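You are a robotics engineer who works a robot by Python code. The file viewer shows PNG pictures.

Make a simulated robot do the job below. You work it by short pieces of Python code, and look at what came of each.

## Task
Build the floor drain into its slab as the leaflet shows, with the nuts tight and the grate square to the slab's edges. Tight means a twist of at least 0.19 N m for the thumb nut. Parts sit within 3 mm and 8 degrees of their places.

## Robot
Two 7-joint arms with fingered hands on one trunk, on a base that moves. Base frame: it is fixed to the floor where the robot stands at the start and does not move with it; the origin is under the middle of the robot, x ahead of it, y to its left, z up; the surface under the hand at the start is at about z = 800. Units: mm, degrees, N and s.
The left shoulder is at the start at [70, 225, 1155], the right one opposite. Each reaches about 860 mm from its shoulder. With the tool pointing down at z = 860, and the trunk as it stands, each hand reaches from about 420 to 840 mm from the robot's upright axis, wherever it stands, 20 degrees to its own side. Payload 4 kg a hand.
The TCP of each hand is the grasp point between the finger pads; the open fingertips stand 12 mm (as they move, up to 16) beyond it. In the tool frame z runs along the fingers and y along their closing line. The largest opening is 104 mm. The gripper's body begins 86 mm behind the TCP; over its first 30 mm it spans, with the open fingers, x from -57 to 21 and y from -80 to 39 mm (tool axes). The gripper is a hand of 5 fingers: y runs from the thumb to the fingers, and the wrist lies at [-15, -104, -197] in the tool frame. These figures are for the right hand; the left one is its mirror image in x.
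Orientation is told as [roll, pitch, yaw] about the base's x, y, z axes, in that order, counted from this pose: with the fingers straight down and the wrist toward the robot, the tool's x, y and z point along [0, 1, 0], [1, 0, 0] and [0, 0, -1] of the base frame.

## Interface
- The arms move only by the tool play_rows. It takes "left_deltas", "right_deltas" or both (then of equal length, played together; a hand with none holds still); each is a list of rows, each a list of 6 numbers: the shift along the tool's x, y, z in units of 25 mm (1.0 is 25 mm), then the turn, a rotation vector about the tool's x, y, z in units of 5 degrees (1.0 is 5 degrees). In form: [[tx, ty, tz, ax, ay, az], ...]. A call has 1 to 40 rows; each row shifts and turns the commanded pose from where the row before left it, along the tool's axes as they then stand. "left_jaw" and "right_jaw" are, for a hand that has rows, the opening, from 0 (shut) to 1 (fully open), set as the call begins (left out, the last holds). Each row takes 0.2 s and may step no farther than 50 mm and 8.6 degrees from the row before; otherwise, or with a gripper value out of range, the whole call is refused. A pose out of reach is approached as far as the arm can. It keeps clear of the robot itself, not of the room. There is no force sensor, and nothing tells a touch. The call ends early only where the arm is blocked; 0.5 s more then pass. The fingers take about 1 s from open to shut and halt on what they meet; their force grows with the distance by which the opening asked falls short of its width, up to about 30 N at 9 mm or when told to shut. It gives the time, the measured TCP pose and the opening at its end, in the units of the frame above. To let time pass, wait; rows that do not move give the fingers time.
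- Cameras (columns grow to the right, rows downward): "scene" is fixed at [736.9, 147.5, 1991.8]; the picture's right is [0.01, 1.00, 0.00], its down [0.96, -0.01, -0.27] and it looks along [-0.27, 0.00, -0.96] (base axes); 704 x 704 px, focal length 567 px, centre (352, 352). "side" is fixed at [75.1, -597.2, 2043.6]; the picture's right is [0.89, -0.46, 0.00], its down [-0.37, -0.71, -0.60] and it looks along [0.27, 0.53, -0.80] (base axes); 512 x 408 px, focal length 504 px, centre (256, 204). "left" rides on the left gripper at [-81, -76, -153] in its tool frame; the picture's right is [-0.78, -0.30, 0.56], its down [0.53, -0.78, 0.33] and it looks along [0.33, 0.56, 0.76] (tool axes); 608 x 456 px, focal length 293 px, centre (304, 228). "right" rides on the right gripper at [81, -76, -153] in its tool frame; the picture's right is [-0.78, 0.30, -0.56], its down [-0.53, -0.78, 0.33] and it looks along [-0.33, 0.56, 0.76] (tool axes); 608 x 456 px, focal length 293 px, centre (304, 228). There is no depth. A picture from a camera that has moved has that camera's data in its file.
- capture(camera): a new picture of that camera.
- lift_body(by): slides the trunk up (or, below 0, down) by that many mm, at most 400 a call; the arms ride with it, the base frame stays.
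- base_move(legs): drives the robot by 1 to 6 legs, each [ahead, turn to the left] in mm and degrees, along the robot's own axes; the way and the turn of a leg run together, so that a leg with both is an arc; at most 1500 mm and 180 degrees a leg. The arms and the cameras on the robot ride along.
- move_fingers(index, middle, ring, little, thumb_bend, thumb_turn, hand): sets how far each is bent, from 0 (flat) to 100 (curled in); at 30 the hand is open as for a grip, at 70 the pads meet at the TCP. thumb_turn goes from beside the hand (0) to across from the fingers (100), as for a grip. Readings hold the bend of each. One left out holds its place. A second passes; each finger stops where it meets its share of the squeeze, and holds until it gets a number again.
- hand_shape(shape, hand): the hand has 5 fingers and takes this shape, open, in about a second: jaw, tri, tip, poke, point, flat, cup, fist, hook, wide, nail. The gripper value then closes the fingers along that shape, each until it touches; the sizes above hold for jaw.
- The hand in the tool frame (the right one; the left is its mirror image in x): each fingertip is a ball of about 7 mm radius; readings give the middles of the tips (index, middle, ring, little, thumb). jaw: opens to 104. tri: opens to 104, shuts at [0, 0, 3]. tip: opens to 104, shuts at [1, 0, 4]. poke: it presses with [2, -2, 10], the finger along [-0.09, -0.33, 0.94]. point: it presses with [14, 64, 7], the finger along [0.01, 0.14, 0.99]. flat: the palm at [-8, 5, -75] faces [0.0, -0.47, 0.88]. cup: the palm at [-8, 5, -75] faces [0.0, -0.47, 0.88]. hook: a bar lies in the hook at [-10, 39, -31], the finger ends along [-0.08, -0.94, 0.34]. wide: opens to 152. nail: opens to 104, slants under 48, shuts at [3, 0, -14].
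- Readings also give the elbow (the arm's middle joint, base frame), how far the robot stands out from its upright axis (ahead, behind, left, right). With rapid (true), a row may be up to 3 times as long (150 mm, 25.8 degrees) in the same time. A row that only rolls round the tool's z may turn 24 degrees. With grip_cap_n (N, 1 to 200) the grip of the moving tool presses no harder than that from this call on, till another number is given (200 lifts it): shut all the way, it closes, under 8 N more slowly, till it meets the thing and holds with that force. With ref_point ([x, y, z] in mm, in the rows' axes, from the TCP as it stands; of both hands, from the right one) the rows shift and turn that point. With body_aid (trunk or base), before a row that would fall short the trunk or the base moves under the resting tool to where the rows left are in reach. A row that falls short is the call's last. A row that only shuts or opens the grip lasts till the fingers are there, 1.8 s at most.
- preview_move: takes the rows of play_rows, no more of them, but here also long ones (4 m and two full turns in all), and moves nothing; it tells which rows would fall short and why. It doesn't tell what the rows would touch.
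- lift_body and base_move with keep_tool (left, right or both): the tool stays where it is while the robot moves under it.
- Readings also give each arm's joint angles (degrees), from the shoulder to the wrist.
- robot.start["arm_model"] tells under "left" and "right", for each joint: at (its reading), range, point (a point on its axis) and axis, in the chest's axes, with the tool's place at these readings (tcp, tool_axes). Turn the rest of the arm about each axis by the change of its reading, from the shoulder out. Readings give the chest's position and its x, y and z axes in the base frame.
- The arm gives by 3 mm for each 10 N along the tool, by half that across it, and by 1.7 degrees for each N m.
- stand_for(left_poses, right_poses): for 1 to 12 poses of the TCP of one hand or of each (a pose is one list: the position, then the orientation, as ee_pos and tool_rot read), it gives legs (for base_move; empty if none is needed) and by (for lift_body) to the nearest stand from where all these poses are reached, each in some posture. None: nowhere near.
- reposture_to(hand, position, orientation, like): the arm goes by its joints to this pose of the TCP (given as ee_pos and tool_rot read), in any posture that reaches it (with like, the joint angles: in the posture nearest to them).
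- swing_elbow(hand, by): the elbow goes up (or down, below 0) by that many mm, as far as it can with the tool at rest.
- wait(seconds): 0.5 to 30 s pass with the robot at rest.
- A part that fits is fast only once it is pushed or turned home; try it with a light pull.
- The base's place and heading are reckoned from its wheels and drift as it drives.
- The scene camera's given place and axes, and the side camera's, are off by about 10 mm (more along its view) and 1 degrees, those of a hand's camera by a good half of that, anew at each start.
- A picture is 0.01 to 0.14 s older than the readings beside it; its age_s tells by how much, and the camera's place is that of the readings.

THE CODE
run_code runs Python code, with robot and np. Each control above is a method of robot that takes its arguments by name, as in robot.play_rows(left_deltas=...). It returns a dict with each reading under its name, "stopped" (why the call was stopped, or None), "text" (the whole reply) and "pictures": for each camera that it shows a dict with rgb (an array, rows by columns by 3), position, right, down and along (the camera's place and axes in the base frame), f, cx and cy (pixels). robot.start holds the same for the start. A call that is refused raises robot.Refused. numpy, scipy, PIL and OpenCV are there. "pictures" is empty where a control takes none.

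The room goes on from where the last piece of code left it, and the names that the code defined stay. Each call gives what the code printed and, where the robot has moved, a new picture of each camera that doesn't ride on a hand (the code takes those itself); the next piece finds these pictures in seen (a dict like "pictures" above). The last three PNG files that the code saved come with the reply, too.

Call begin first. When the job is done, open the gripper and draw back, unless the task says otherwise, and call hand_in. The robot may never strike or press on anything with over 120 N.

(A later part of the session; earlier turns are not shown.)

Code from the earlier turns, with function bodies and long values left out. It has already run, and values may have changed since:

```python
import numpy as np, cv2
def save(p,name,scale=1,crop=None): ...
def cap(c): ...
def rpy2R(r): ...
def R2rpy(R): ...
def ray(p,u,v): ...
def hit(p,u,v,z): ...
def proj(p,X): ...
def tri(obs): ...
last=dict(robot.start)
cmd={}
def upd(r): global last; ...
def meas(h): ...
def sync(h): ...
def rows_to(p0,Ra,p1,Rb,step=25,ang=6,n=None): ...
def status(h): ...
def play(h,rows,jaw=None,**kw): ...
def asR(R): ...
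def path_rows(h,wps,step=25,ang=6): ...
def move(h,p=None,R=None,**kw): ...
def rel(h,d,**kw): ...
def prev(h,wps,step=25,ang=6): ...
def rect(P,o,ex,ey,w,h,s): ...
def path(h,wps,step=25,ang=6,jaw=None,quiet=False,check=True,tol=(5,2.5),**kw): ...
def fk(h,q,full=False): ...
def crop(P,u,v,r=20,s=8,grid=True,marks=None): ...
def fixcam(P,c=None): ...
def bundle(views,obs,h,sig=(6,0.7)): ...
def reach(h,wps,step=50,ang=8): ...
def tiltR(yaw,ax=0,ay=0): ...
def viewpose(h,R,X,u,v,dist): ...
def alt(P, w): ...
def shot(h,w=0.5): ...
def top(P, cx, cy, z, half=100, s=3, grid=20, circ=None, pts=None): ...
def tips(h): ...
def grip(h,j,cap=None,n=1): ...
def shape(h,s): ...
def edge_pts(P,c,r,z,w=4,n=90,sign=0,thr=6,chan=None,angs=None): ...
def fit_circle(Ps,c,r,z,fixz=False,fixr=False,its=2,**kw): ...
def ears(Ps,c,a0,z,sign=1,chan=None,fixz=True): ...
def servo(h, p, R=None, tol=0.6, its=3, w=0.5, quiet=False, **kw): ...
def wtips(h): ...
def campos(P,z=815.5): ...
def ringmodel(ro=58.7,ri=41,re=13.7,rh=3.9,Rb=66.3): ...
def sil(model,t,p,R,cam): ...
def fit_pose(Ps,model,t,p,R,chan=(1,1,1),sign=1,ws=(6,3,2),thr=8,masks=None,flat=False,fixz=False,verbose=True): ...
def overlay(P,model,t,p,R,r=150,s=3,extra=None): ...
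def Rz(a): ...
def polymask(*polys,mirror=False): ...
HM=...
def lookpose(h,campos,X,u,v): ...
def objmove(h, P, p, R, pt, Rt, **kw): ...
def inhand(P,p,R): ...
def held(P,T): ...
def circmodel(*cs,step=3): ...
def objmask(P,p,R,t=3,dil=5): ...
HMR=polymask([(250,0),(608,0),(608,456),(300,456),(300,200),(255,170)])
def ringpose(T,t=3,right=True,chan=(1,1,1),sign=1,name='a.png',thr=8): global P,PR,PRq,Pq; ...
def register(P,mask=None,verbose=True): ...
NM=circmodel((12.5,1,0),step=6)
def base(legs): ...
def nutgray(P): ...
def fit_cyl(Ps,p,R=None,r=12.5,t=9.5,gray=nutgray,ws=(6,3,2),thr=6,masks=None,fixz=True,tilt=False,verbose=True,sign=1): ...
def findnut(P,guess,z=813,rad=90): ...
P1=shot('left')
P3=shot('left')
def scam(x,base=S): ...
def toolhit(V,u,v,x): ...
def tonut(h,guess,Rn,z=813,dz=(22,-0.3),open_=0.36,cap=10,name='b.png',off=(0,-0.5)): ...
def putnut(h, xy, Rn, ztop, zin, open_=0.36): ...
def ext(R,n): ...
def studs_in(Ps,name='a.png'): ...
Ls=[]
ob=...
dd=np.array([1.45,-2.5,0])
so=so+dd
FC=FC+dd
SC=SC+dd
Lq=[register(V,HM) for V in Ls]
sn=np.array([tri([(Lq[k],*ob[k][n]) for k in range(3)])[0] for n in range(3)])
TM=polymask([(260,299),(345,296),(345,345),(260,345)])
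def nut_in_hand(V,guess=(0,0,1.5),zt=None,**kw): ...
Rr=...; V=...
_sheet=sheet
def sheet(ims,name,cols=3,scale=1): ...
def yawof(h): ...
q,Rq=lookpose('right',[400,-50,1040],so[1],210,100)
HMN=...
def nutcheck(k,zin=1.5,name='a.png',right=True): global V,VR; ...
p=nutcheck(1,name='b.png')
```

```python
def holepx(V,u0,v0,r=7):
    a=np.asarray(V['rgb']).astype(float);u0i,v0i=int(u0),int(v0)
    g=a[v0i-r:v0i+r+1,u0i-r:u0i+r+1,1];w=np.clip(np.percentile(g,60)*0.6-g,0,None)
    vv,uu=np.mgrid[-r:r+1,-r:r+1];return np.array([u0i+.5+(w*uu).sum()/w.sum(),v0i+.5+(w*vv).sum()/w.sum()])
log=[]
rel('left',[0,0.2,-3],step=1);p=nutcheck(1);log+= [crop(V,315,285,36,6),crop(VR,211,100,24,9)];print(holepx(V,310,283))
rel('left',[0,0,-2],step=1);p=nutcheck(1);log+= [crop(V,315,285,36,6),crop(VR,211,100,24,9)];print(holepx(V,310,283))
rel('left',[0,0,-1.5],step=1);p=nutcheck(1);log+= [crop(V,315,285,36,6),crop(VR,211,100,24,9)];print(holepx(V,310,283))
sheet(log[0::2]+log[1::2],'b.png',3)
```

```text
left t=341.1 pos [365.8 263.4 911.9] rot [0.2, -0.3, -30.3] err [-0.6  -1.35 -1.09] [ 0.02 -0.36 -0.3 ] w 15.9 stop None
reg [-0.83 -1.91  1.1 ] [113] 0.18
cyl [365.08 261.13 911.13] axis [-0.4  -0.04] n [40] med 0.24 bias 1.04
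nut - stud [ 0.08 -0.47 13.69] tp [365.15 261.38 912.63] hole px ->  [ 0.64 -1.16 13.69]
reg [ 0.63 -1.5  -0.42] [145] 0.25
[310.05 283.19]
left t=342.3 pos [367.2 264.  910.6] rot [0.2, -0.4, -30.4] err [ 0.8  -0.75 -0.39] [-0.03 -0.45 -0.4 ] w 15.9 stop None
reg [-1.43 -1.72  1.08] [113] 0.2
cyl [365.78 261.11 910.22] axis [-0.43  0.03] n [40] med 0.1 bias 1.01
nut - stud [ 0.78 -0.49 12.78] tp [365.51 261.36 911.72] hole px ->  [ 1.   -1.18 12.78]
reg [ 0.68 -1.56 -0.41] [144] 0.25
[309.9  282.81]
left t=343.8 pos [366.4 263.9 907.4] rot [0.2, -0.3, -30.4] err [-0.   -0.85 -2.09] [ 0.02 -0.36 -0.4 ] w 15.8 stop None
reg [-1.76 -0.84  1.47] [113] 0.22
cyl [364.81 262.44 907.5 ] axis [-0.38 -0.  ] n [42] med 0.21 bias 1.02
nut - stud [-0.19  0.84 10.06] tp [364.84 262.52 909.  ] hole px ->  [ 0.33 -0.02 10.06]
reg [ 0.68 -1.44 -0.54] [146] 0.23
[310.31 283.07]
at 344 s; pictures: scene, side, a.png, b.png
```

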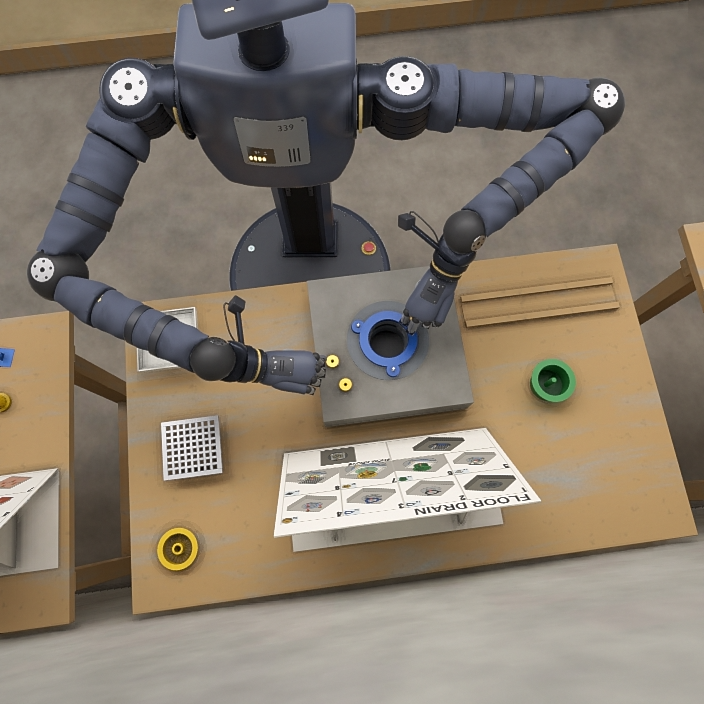

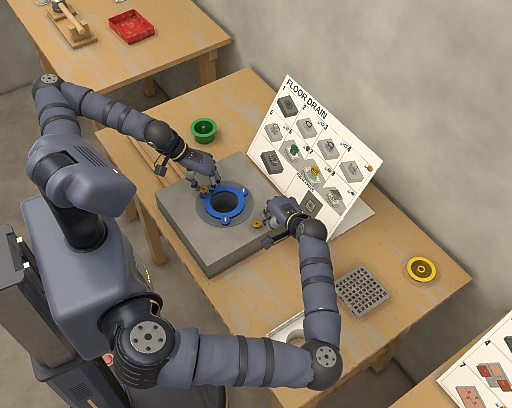

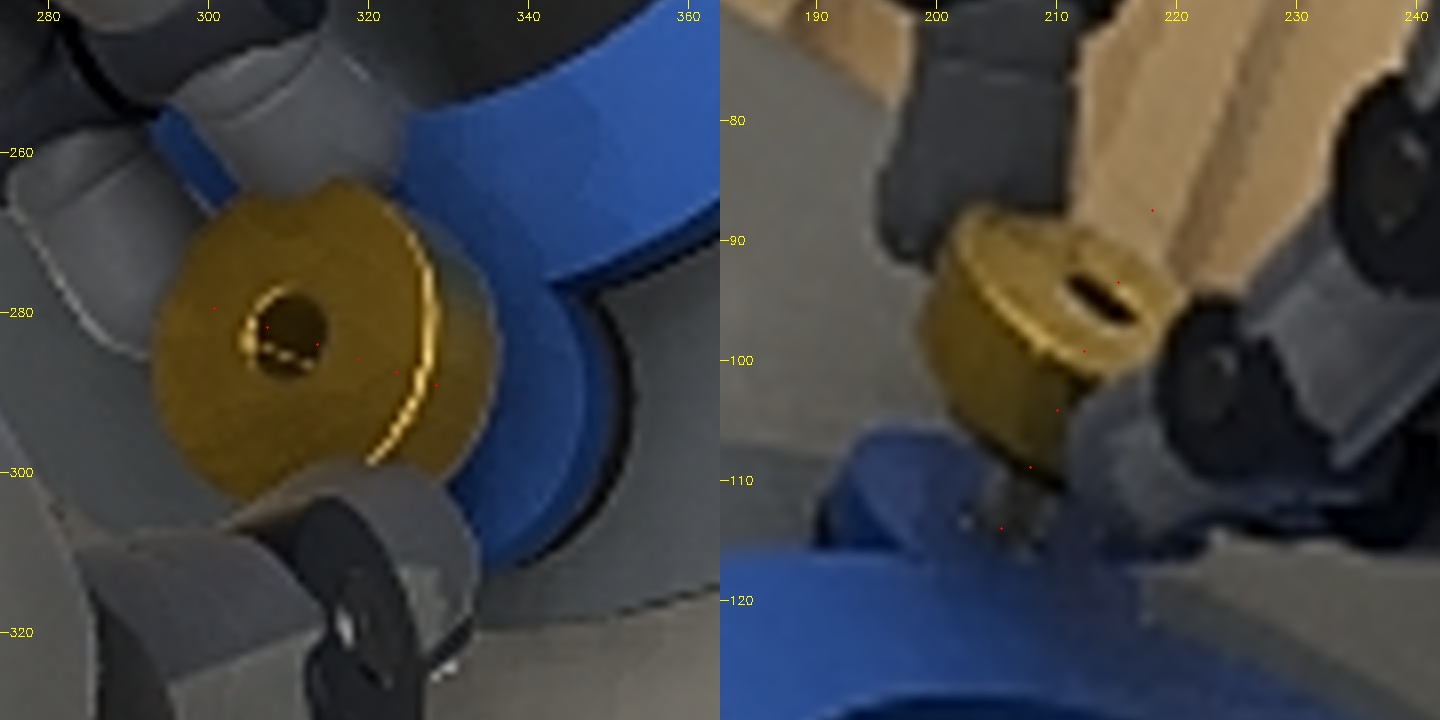

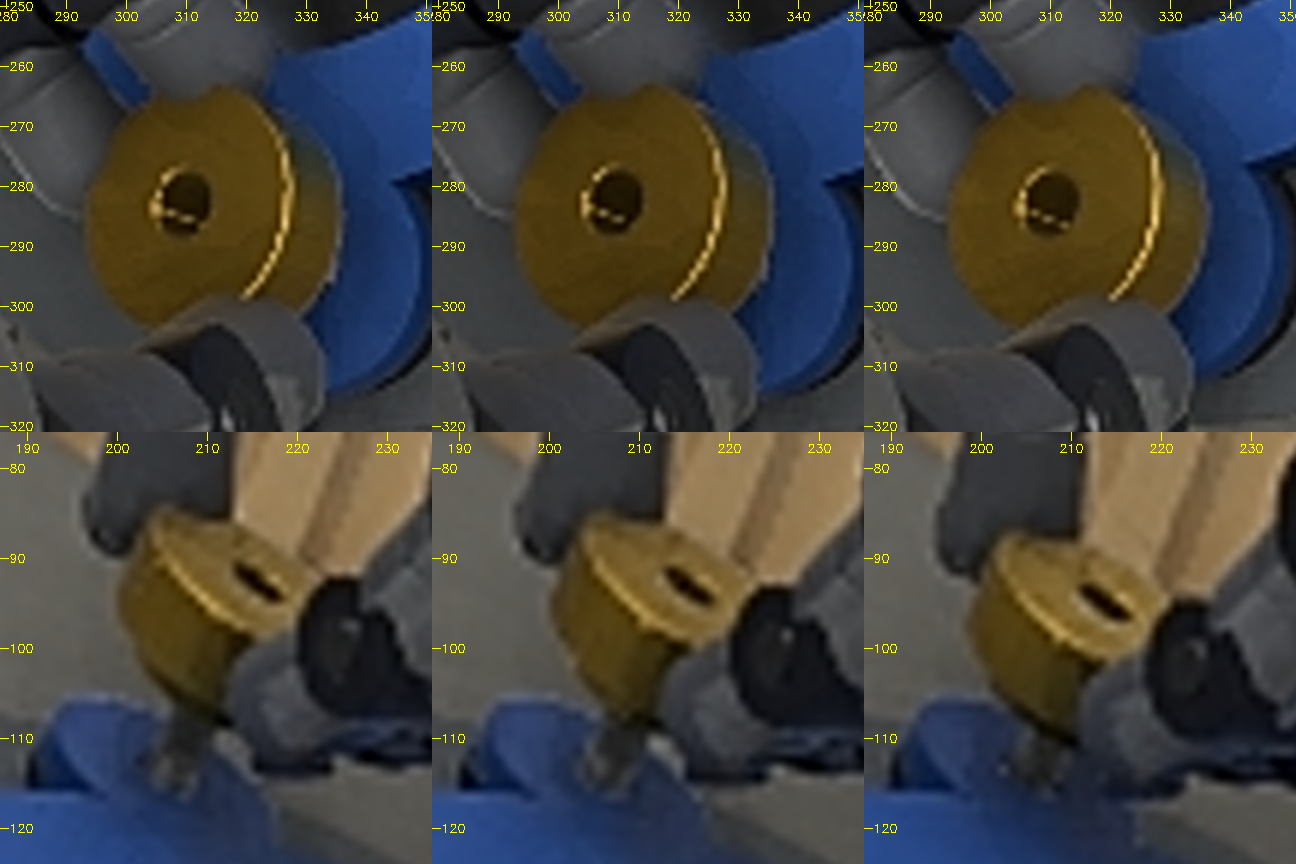

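```python
log=[]
for i in range(2):
    rel('left',[0,0,-1.2],step=1);p=nutcheck(1);log+= [crop(V,315,285,36,6),crop(VR,211,100,24,9)];print(holepx(V,310,283))
sheet(log[0::2]+log[1::2],'b.png',2)
```

```text
left t=344.9 pos [365.9 264.4 905.9] rot [0.2, -0.3, -30.4] err [-0.5  -0.35 -2.39] [ 0.02 -0.36 -0.4 ] w 15.8 stop None
reg [-1.02 -1.71  1.21] [112] 0.16
cyl [365.11 262.04 906.16] axis [-0.41 -0.04] n [40] med 0.12 bias 0.98
nut - stud [0.11 0.44 8.72] tp [365.19 262.32 907.66] hole px ->  [ 0.68 -0.22  8.72]
reg [ 0.65 -1.59 -0.46] [146] 0.25
[310.34 283.15]
left t=346.0 pos [366.5 262.5 904.2] rot [0.2, -0.3, -30.4] err [ 0.1  -2.25 -2.89] [ 0.02 -0.36 -0.4 ] w 16.0 stop None
reg [-1.38 -0.94  1.13] [112] 0.21
cyl [365.09 262.14 904.89] axis [-0.42 -0.02] n [40] med 0.17 bias 0.89
nut - stud [0.09 0.54 7.44] tp [364.89 261.78 906.39] hole px ->  [ 0.38 -0.76  7.44]
reg [ 0.43 -1.78 -0.16] [146] 0.26
[309.81 283.17]
at 347 s; pictures: scene, side, a.png, b.png
```

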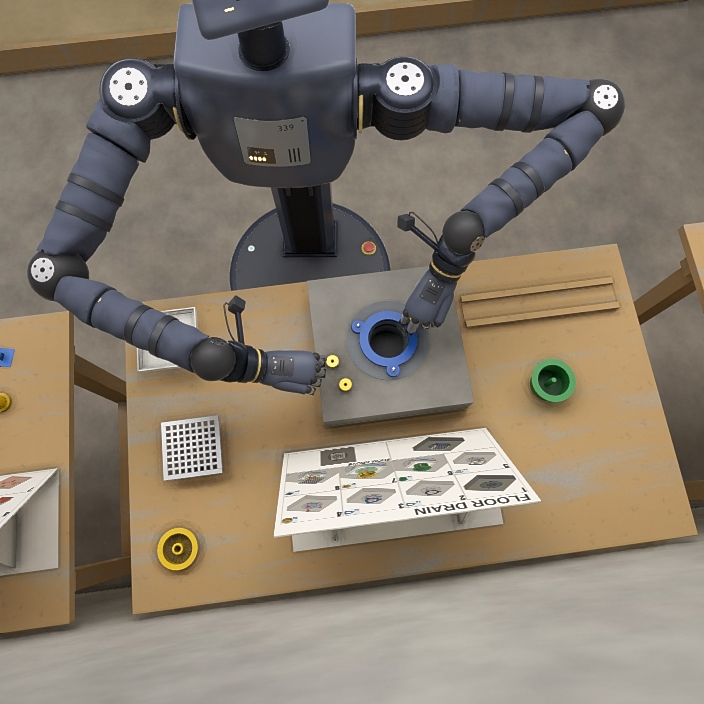

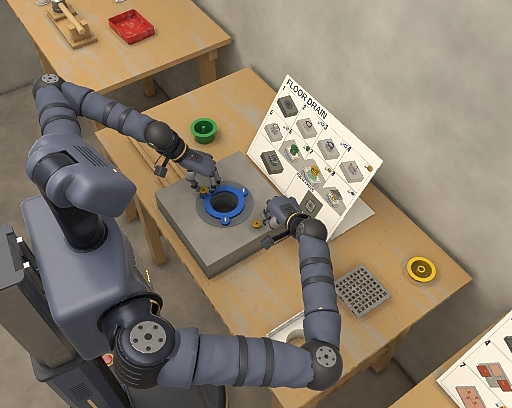

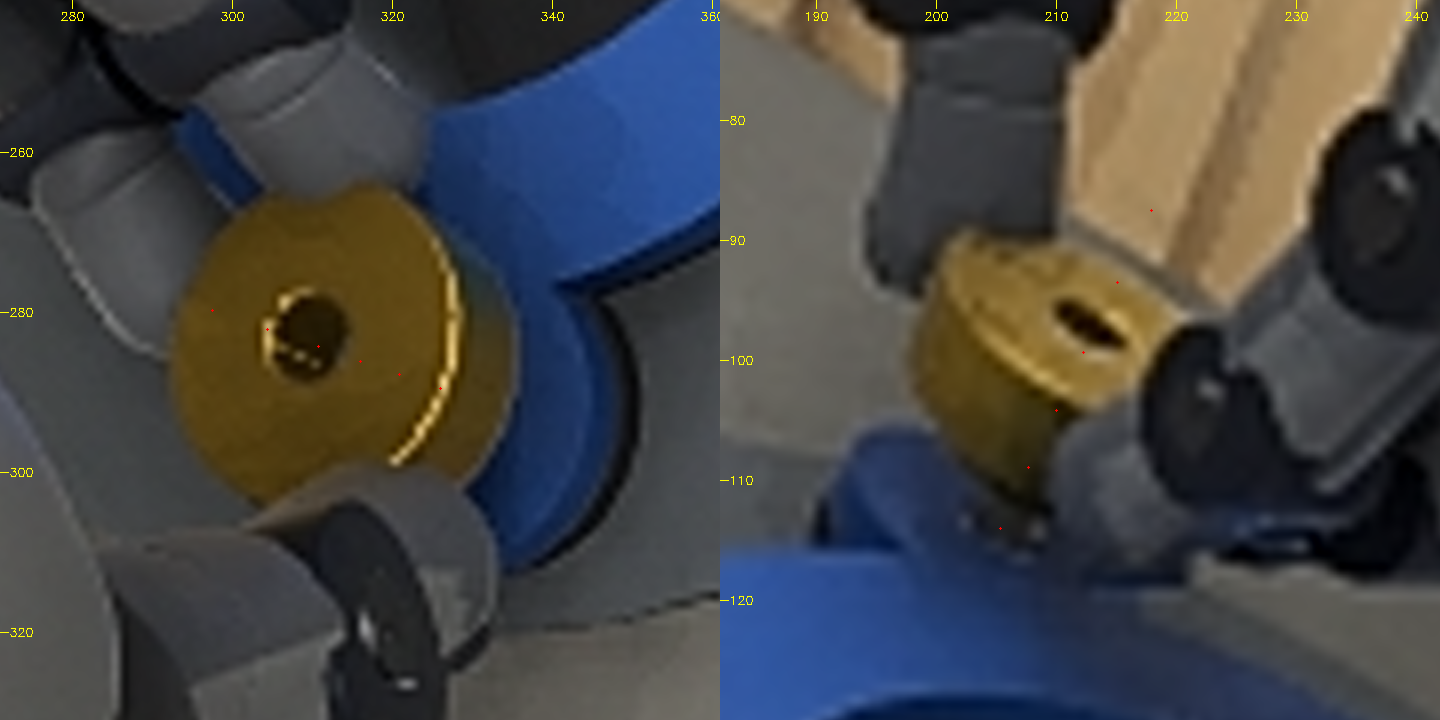

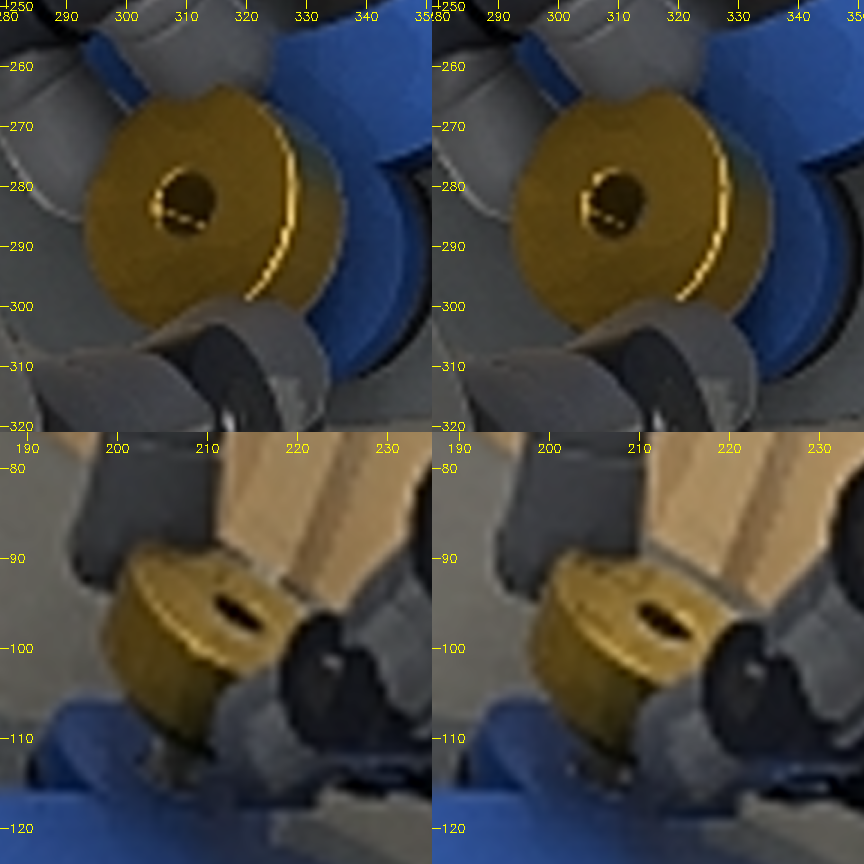

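```python
def nutz(VR,k,zg):
    u,v=proj(VR,so[k]+[0,0,zg]);e=holepx(VR,u,v,4);e=holepx(VR,e[0],e[1],4)
    zs=np.arange(-5,25,0.02);m=proj(VR,so[k]+np.outer(zs,[0,0,1]));d=np.linalg.norm(m-e,axis=1);return round(zs[d.argmin()],2),round(d.min(),2)
print('now',nutz(VR,1,8))
log=[]
for i in range(3):
    rel('left',[0,0,-1.0],step=1);p=nutcheck(1);log+= [crop(V,315,285,36,6),crop(VR,211,100,24,9)];print(holepx(V,310,283),'side z',nutz(VR,1,7))
sheet(log[0::2]+log[1::2],'b.png',3)
```

```text
now (np.float64(8.36), np.float64(0.6))
left t=346.8 pos [366.6 262.3 904.1] rot [0.2, -0.3, -30.4] err [ 0.2  -2.45 -1.99] [ 0.02 -0.36 -0.4 ] w 15.9 stop None
reg [-1.41 -0.95  1.14] [112] 0.2
cyl [365.12 262.11 904.78] axis [-0.41 -0.02] n [40] med 0.18 bias 0.9
nut - stud [0.12 0.51 7.33] tp [365.03 261.58 906.28] hole px ->  [ 0.52 -0.96  7.33]
reg [ 0.44 -1.65 -0.39] [146] 0.21
[309.96 283.69] side z (np.float64(8.04), np.float64(0.66))
left t=347.7 pos [366.3 263.1 904.3] rot [0.2, -0.3, -30.4] err [-0.1  -1.65 -0.79] [ 0.02 -0.36 -0.4 ] w 15.9 stop None
reg [-1.56 -1.3   1.01] [112] 0.17
cyl [365.2  262.16 903.48] axis [-0.37  0.04] n [39] med 0.16 bias 0.97
nut - stud [0.2  0.56 6.04] tp [365.23 261.96 904.98] hole px ->  [ 0.72 -0.58  6.04]
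reg [ 0.43 -1.65 -0.45] [145] 0.22
[309.87 283.41] side z (np.float64(6.88), np.float64(0.48))
left t=348.8 pos [367.4 263.4 903.1] rot [0.2, -0.3, -30.3] err [ 1.   -1.35 -0.99] [ 0.02 -0.36 -0.3 ] w 15.2 stop None
reg [-1.74 -1.25  0.78] [112] 0.16
cyl [365.35 262.7  901.59] axis [-0.39 -0.03] n [38] med 0.06 bias 1.0
nut - stud [0.34 1.1  4.15] tp [365.23 262.35 903.09] hole px ->  [ 0.73 -0.19  4.15]
reg [ 0.43 -1.43 -0.64] [143] 0.25
[308.76 283.59] side z (np.float64(5.0), np.float64(0.14))
at 349 s; pictures: scene, side, a.png, b.png
```

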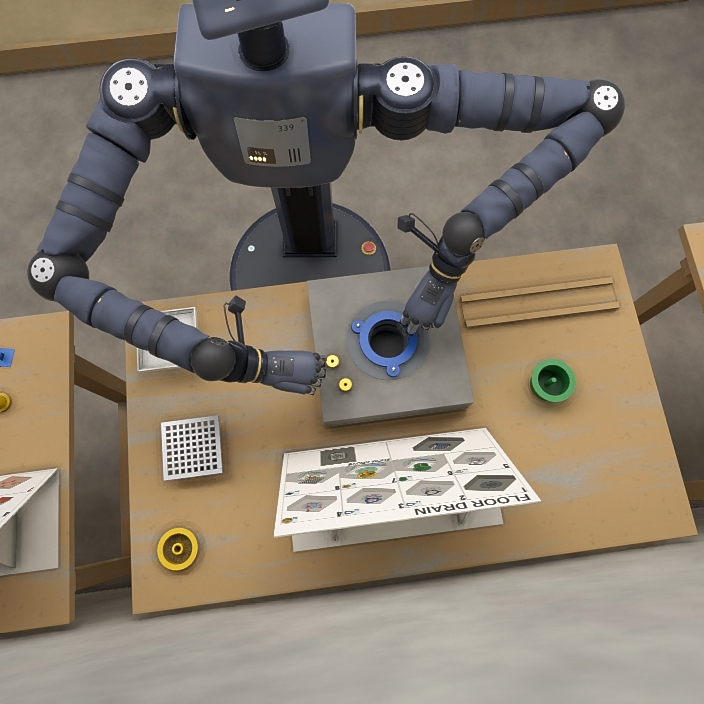

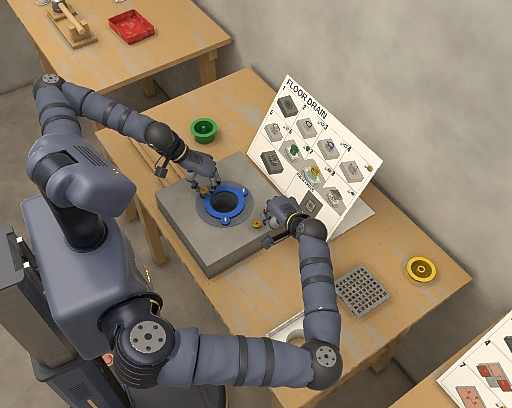

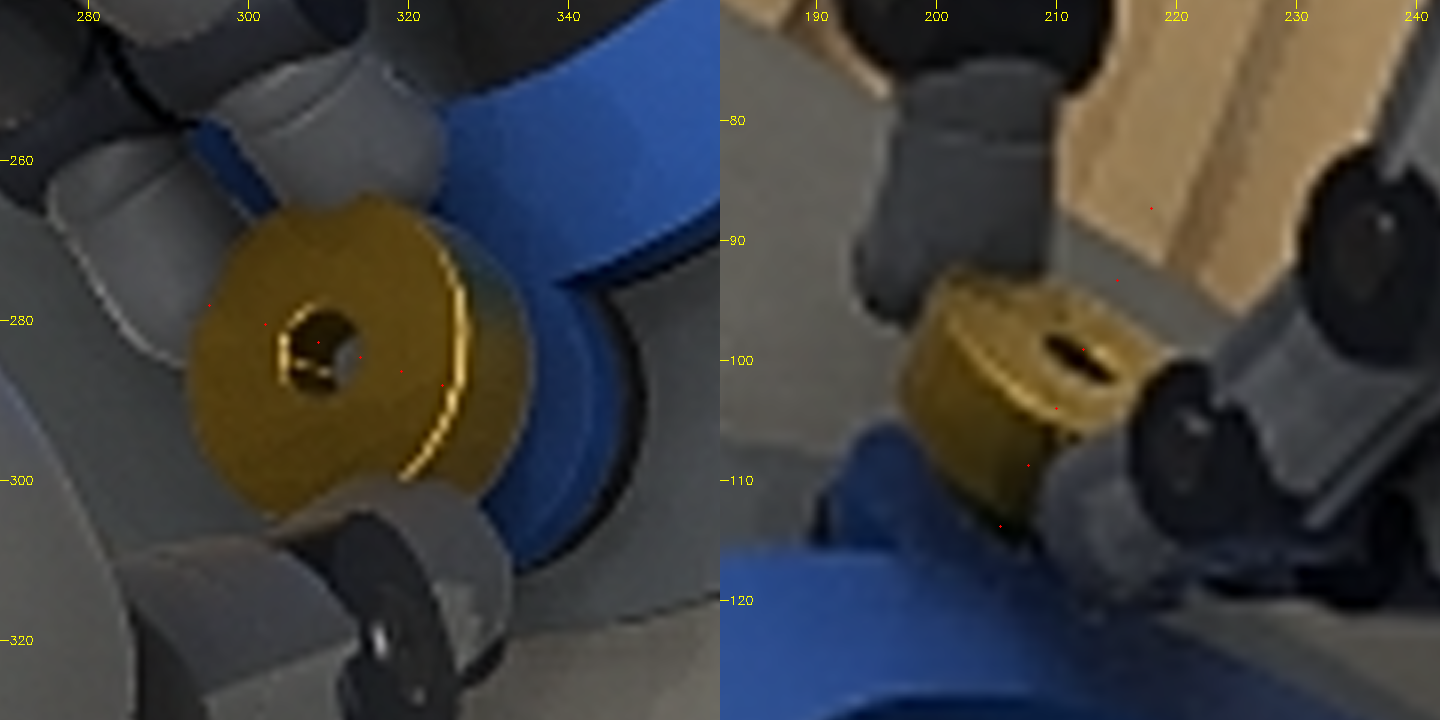

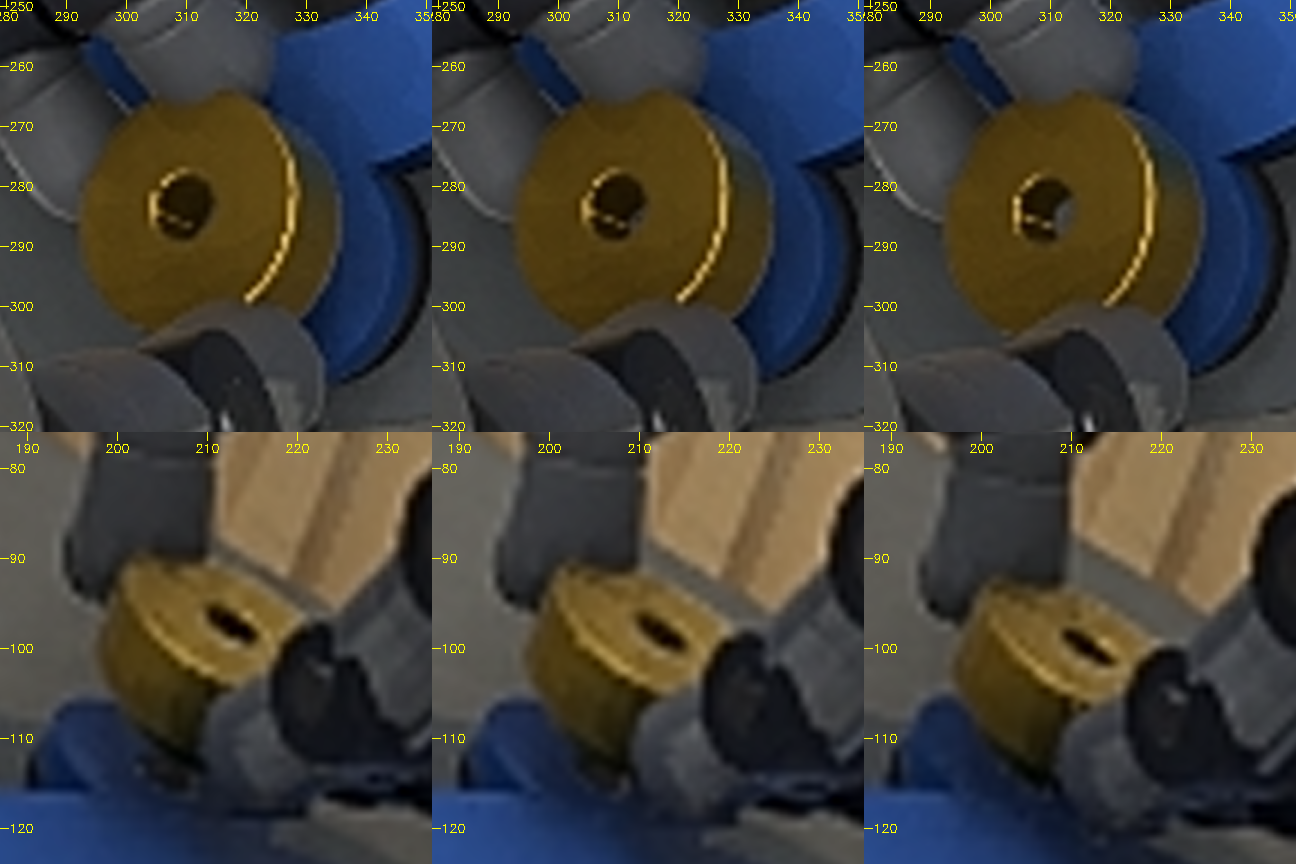

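```python
log=[]
rel('left',[0,0,-1.0],step=1)
p=nutcheck(1);log+= [crop(V,315,285,36,6),crop(VR,211,100,24,9)];print('side z',nutz(VR,1,4))
grip('left',0.34,n=2);upd(robot.wait(seconds=0.5))
p=nutcheck(1);log+= [crop(V,315,285,36,6),crop(VR,211,100,24,9)];print('side z',nutz(VR,1,3))
sheet(log[0::2]+log[1::2],'b.png',2)
```

```text
left t=349.5 pos [367.4 263.4 903.2] rot [0.2, -0.3, -30.3] err [ 1.   -1.35  0.11] [ 0.02 -0.36 -0.3 ] w 15.3 stop None
reg [-1.65 -1.28  0.75] [112] 0.17
cyl [365.45 262.74 901.38] axis [-0.38 -0.03] n [38] med 0.19 bias 0.98
nut - stud [0.45 1.14 3.94] tp [365.32 262.45 902.88] hole px ->  [ 0.82 -0.09  3.94]
reg [ 0.51 -1.5  -0.6 ] [145] 0.27
side z (np.float64(4.74), np.float64(0.13))
reg [-1.72 -0.3   1.99] [111] 0.24
cyl [365.66 262.6  901.22] axis [-0.35 -0.02] n [38] med 0.04 bias 0.88
nut - stud [0.66 1.   3.78] tp [364.31 261.28 902.72] hole px ->  [-0.2  -1.26  3.78]
reg [ 0.48 -1.54 -0.71] [142] 0.23
side z (np.float64(4.98), np.float64(0.08))
at 353 s; pictures: scene, side, a.png, b.png
```

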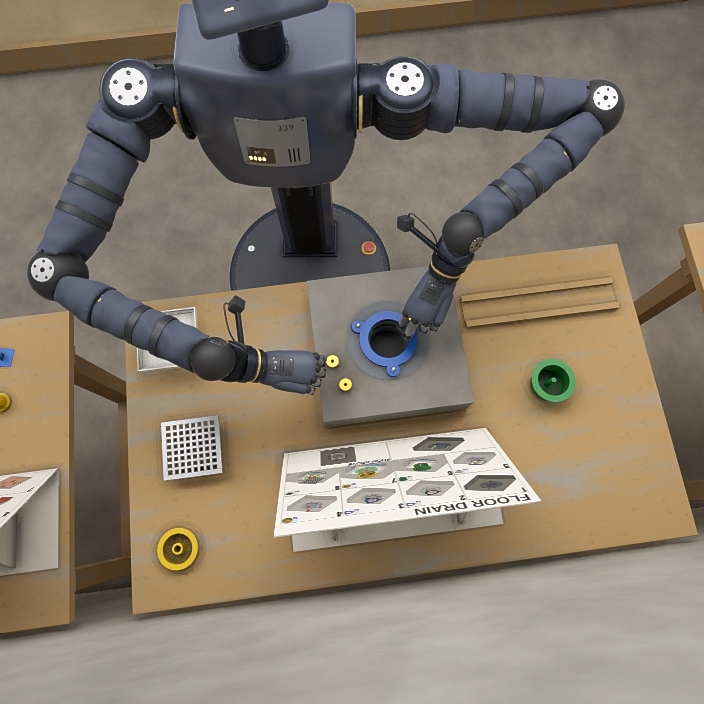

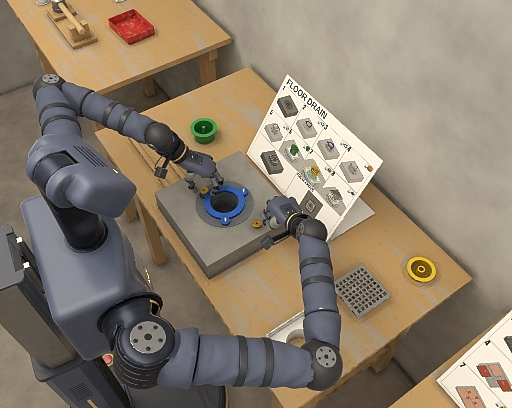

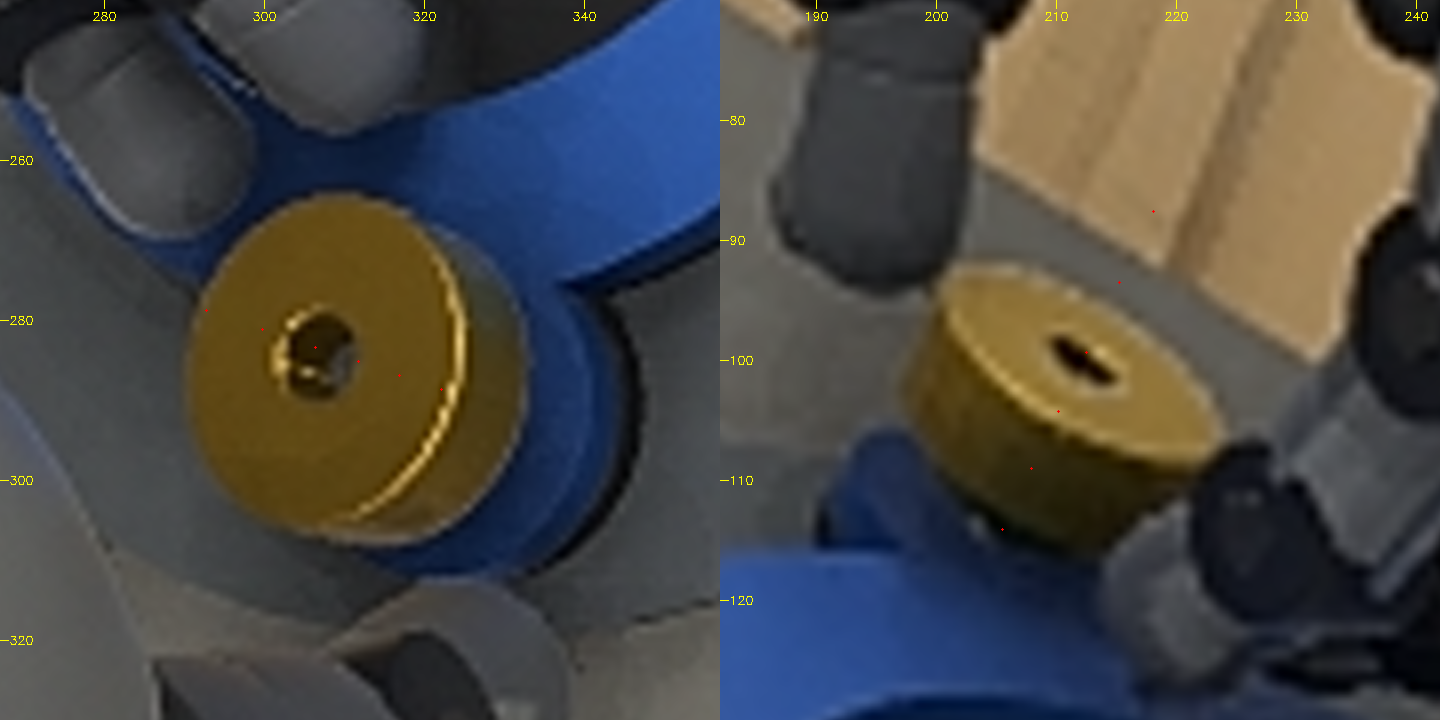

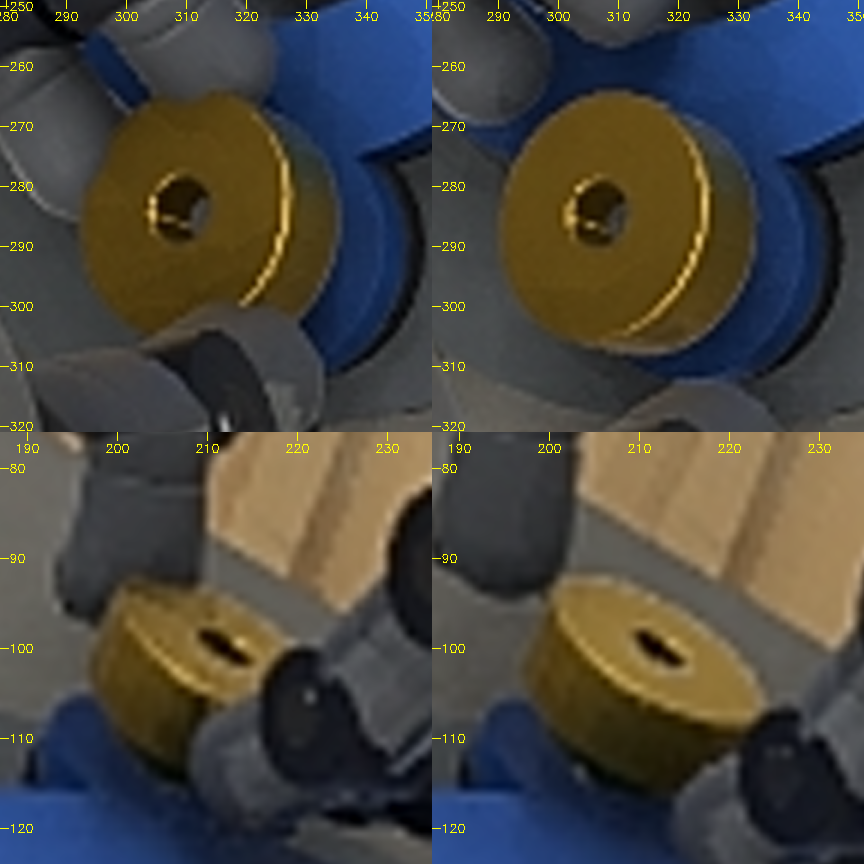

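```python
def turn(h,y0,y1,dz=0,rate=7,tol=(6,3),check=False):
    n=int(np.ceil(abs(y1-y0)/rate));p0=cmd[h][0]
    wps=[(p0+[0,0,dz*(i+1)/n],tiltR(y0+(y1-y0)*(i+1)/n)) for i in range(n)]
    return path(h,wps,step=25,ang=rate+0.5,quiet=True,tol=tol,check=check)
def regtp(): 
    V=register(shot('left'),HMN,verbose=False);return V
V=regtp();print(V['tp']-so[1])
rel('left',so[1]+[0,0,4.2]-V['tp'],step=1)
V=regtp();print(V['tp']-so[1])
grip('left',0,cap=10);tips('left')
log=[]
for y0,y1 in ((-30,-80),(-80,-130),(-130,-180),(-180,-230)):
    turn('left',y0,y1,dz=-0.25,rate=5,check=True);V=regtp();status('left');print(y1,V['tp']-so[1],V['tips'][[0,1,4]].tolist());log.append(crop(V,315,285,36,6))
grip('left',0.34,n=2)
V=regtp();print(V['tp']-so[1]);log.append(crop(V,315,285,36,6))
VR=register(shot('right',0),HMR);print('side z',nutz(VR,1,4));log.append(crop(VR,211,100,24,9))
sheet(log,'a.png',3)
```

```text
[-0.66 -0.42  5.14]
left t=353.9 pos [366.6 262.8 898.8] rot [0.1, -0.3, -30.4] err [-0.47 -2.37 -3.35] [-0.06 -0.31 -0.4 ] w 35.3 stop None
[ 0.58 -0.26  2.88]
tri w 19.3 bend [64.0, 66.0, 95.0, 96.0, 61.0, 100.0]
[[-9.8, 13.3, 4.1], [8.6, 13.0, 3.0], [25.0, -7.8, -56.2], [37.0, -7.8, -61.6], [-0.2, -19.8, 3.0]]
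left t=358.7 pos [366.9 261.7 898.5] rot [0.2, -0.5, -80.4] err [-0.17 -3.47 -3.4 ] [-0.46 -0.28 -0.4 ] w 15.2 stop None
-80 [ 0.54 -0.25  3.06] [[-9.8, 13.3, 4.1], [10.5, 11.8, 3.7], [0.3, -17.6, 2.9]]
left t=361.4 pos [366.2 260.6 899. ] rot [0.1, -0.4, -130.2] err [-0.87 -4.57 -2.65] [-0.37  0.18 -0.2 ] w 15.3 stop None
-130 [0.19 0.09 3.93] [[-9.6, 13.9, 4.5], [7.8, 13.0, 4.3], [1.4, -18.9, 2.9]]
left t=364.3 pos [364.4 261.8 899.8] rot [0.2, -0.2, 179.8] err [-2.67 -3.37 -1.6 ] [-0.2  0.2 -0.2] w 15.4 stop None
-180 [-0.02  0.51  4.03] [[-9.6, 13.9, 4.5], [7.8, 13.0, 4.3], [1.4, -18.9, 2.9]]
left t=367.2 pos [364.4 263.  898.8] rot [0.3, 0.0, 129.7] err [-2.67 -2.17 -2.35] [-0.19  0.23 -0.3 ] w 15.6 stop None
-230 [-0.09  1.26  3.12] [[-9.6, 13.9, 4.5], [8.9, 11.9, 4.8], [1.4, -18.9, 2.9]]
[2.63 1.36 3.5 ]
reg [ 0.39 -1.57 -0.97] [143] 0.29
side z (np.float64(4.82), np.float64(0.38))
at 369 s; pictures: scene, side, a.png
```

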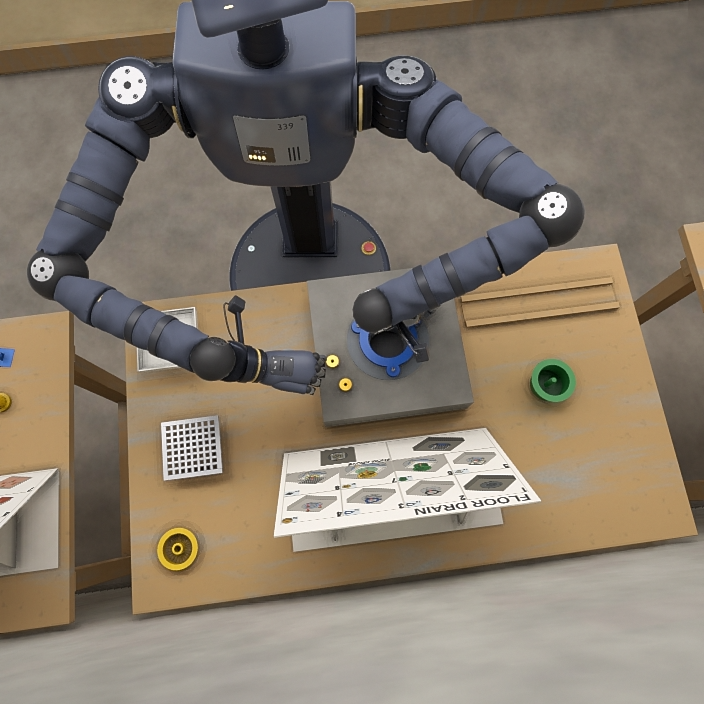

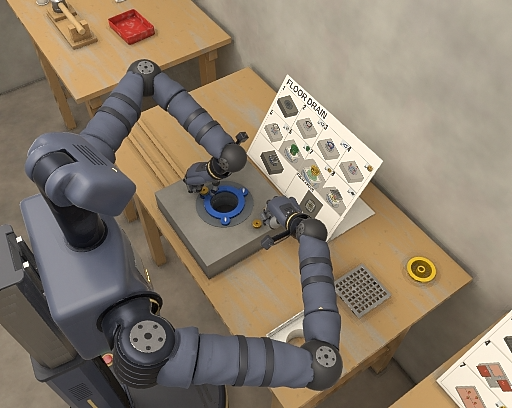

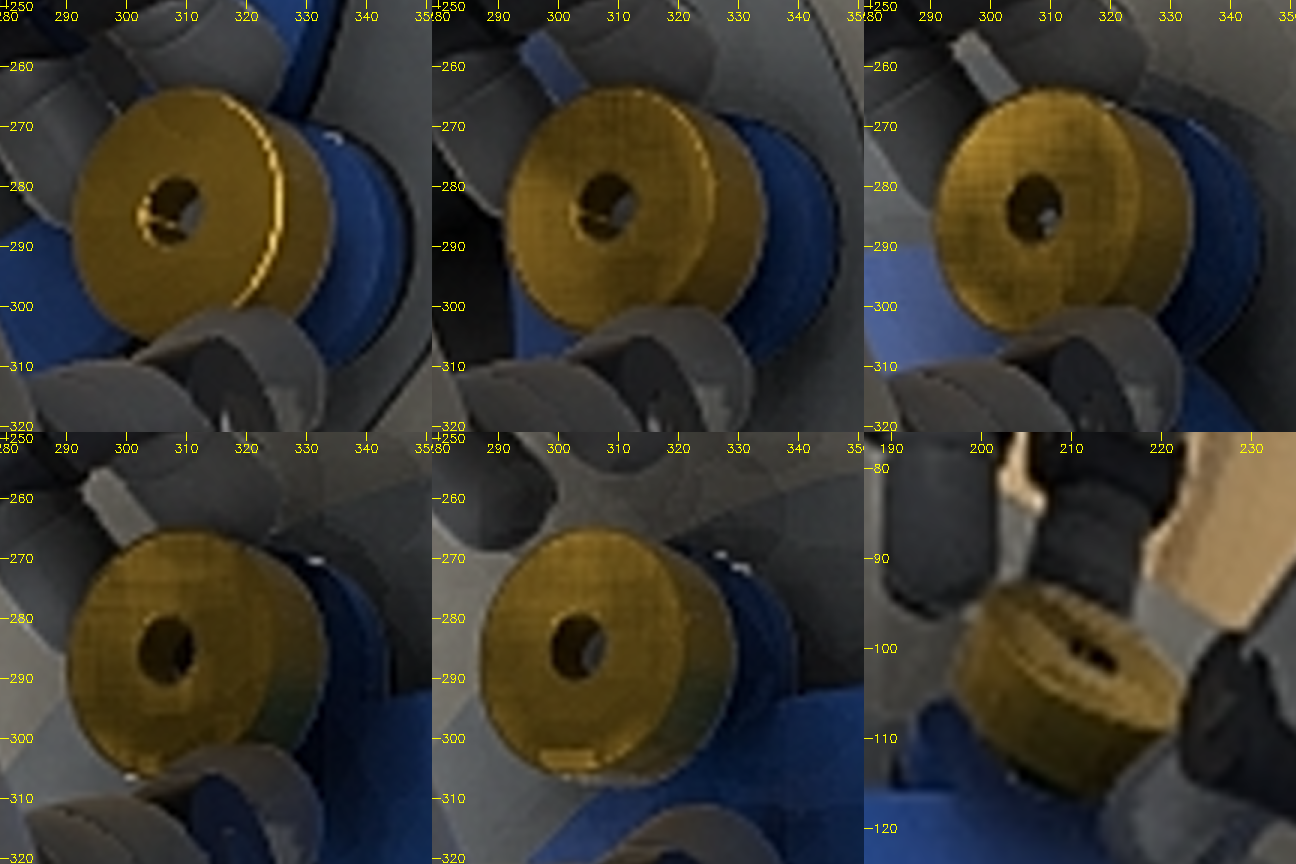

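```python
def survey(k,ys,zrel):
    T={}
    for i,y in enumerate(ys):
        if i: turn('left',ys[i-1],y,rate=8,check=True)
        V=regtp();T[y]=(V['tp']-cmd['left'][0]);print(y,V['tp']-so[k],T[y])
    return T
T1=survey(1,[-230,-190,-150,-110,-70,-30],0)
def nutz_left(V,k,zg):
    p,_=fit_cyl([V],so[k]+[0,0,zg],masks=[TM],ws=(5,2),verbose=False)
    o=V['position'];d=p-o;d=d/d[2]   # slide along the ray to the stud's axis
    t=((so[k]-p)[:2]@d[:2])/(d[:2]@d[:2]);q=p+t*d
    return round(q[2]-so[k][2],2),round(float(np.linalg.norm((q-so[k])[:2])),2)
V=regtp();VR=register(shot('right',0),HMR,verbose=False);print(nutz_left(V,1,4.5),nutz(VR,1,4.5))
```

```text
-230 [2.69 1.36 3.5 ] [ 0.62 -2.21 -0.21]
-190 [2.02 2.64 4.25] [-0.05 -0.93  0.55]
-150 [1.57 2.78 4.03] [-0.49 -0.8   0.33]
-110 [1.04 1.36 3.04] [-1.03 -2.21 -0.66]
-70 [0.73 1.36 4.72] [-1.34 -2.22  1.01]
-30 [1.21 0.16 3.61] [-0.85 -3.41 -0.09]
(np.float64(4.79), 0.74) (np.float64(4.4), np.float64(0.65))
at 380 s; pictures: scene, side
```

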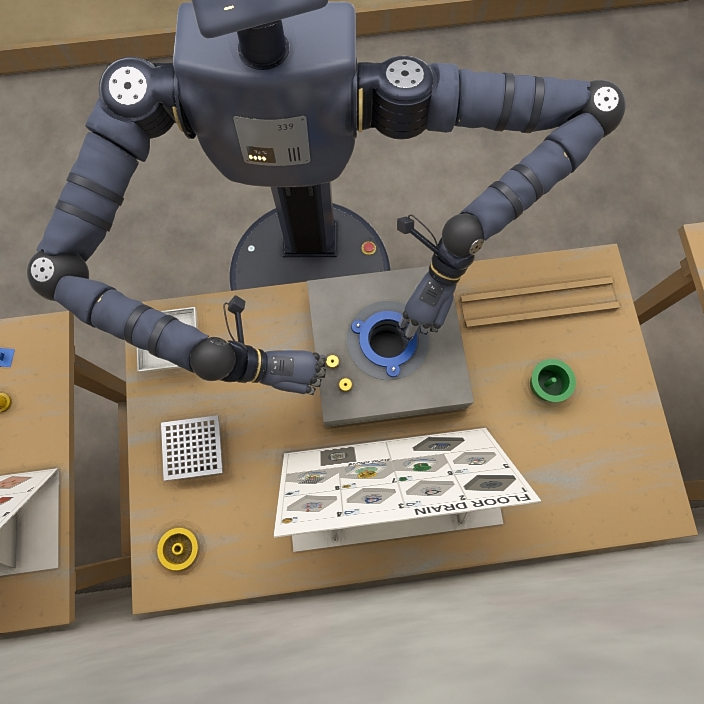

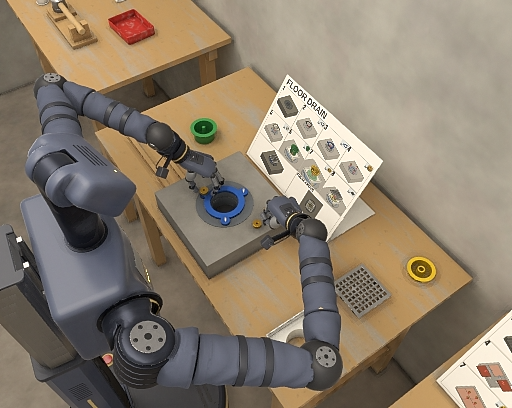

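```python
OFF=np.mean(list(T1.values()),0);print(OFF)
def stroke(k,zn,y0=-30,y1=-230,cap=10,drop=0.6,rate=6,side=True):
    move('left',so[k]+[0,0,max(zn-0.5,-0.5)]-OFF,tiltR(y0),quiet=True,check=False)
    grip('left',0,cap=cap)
    turn('left',y0,y1,dz=-drop,rate=rate)
    Va=regtp();w=last['left_grip_width']
    grip('left',0.34,n=2)
    turn('left',y1,y0,rate=8.0)
    V=regtp();zl=nutz_left(V,k,zn)
    zs=None;VR=None
    if side: VR=register(shot('right',0),HMR,verbose=False);zs=nutz(VR,k,zn)
    print('stroke: w',w,'tp at end',Va['tp']-so[k],'left z',zl,'side z',zs,'t',last['time_s'])
    return zl[0],V,VR,Va
zn=4.5;log=[];lg2=[]
for i in range(4):
    zn,V,VR,Va=stroke(1,zn);log.append(crop(V,315,285,36,6));lg2.append(crop(VR,211,100,24,9))
sheet(log+lg2,'a.png',4)
```

```text
[-0.52 -1.96  0.15]
stroke: w 14.0 tp at end [1.65 1.48 3.19] left z (np.float64(4.13), 0.79) side z (np.float64(3.82), np.float64(0.03)) t 397.5
stroke: w 14.9 tp at end [1.24 0.65 3.47] left z (np.float64(3.46), 0.68) side z (np.float64(3.28), np.float64(0.42)) t 415.2
stroke: w 15.8 tp at end [ 0.61 -0.27  3.34] left z (np.float64(3.28), 0.8) side z (np.float64(2.78), np.float64(0.24)) t 432.3
stroke: w 14.3 tp at end [1.77 1.13 3.8 ] left z (np.float64(2.7), 0.77) side z (np.float64(2.54), np.float64(0.0)) t 449.2
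at 449 s; pictures: scene, side, a.png
```

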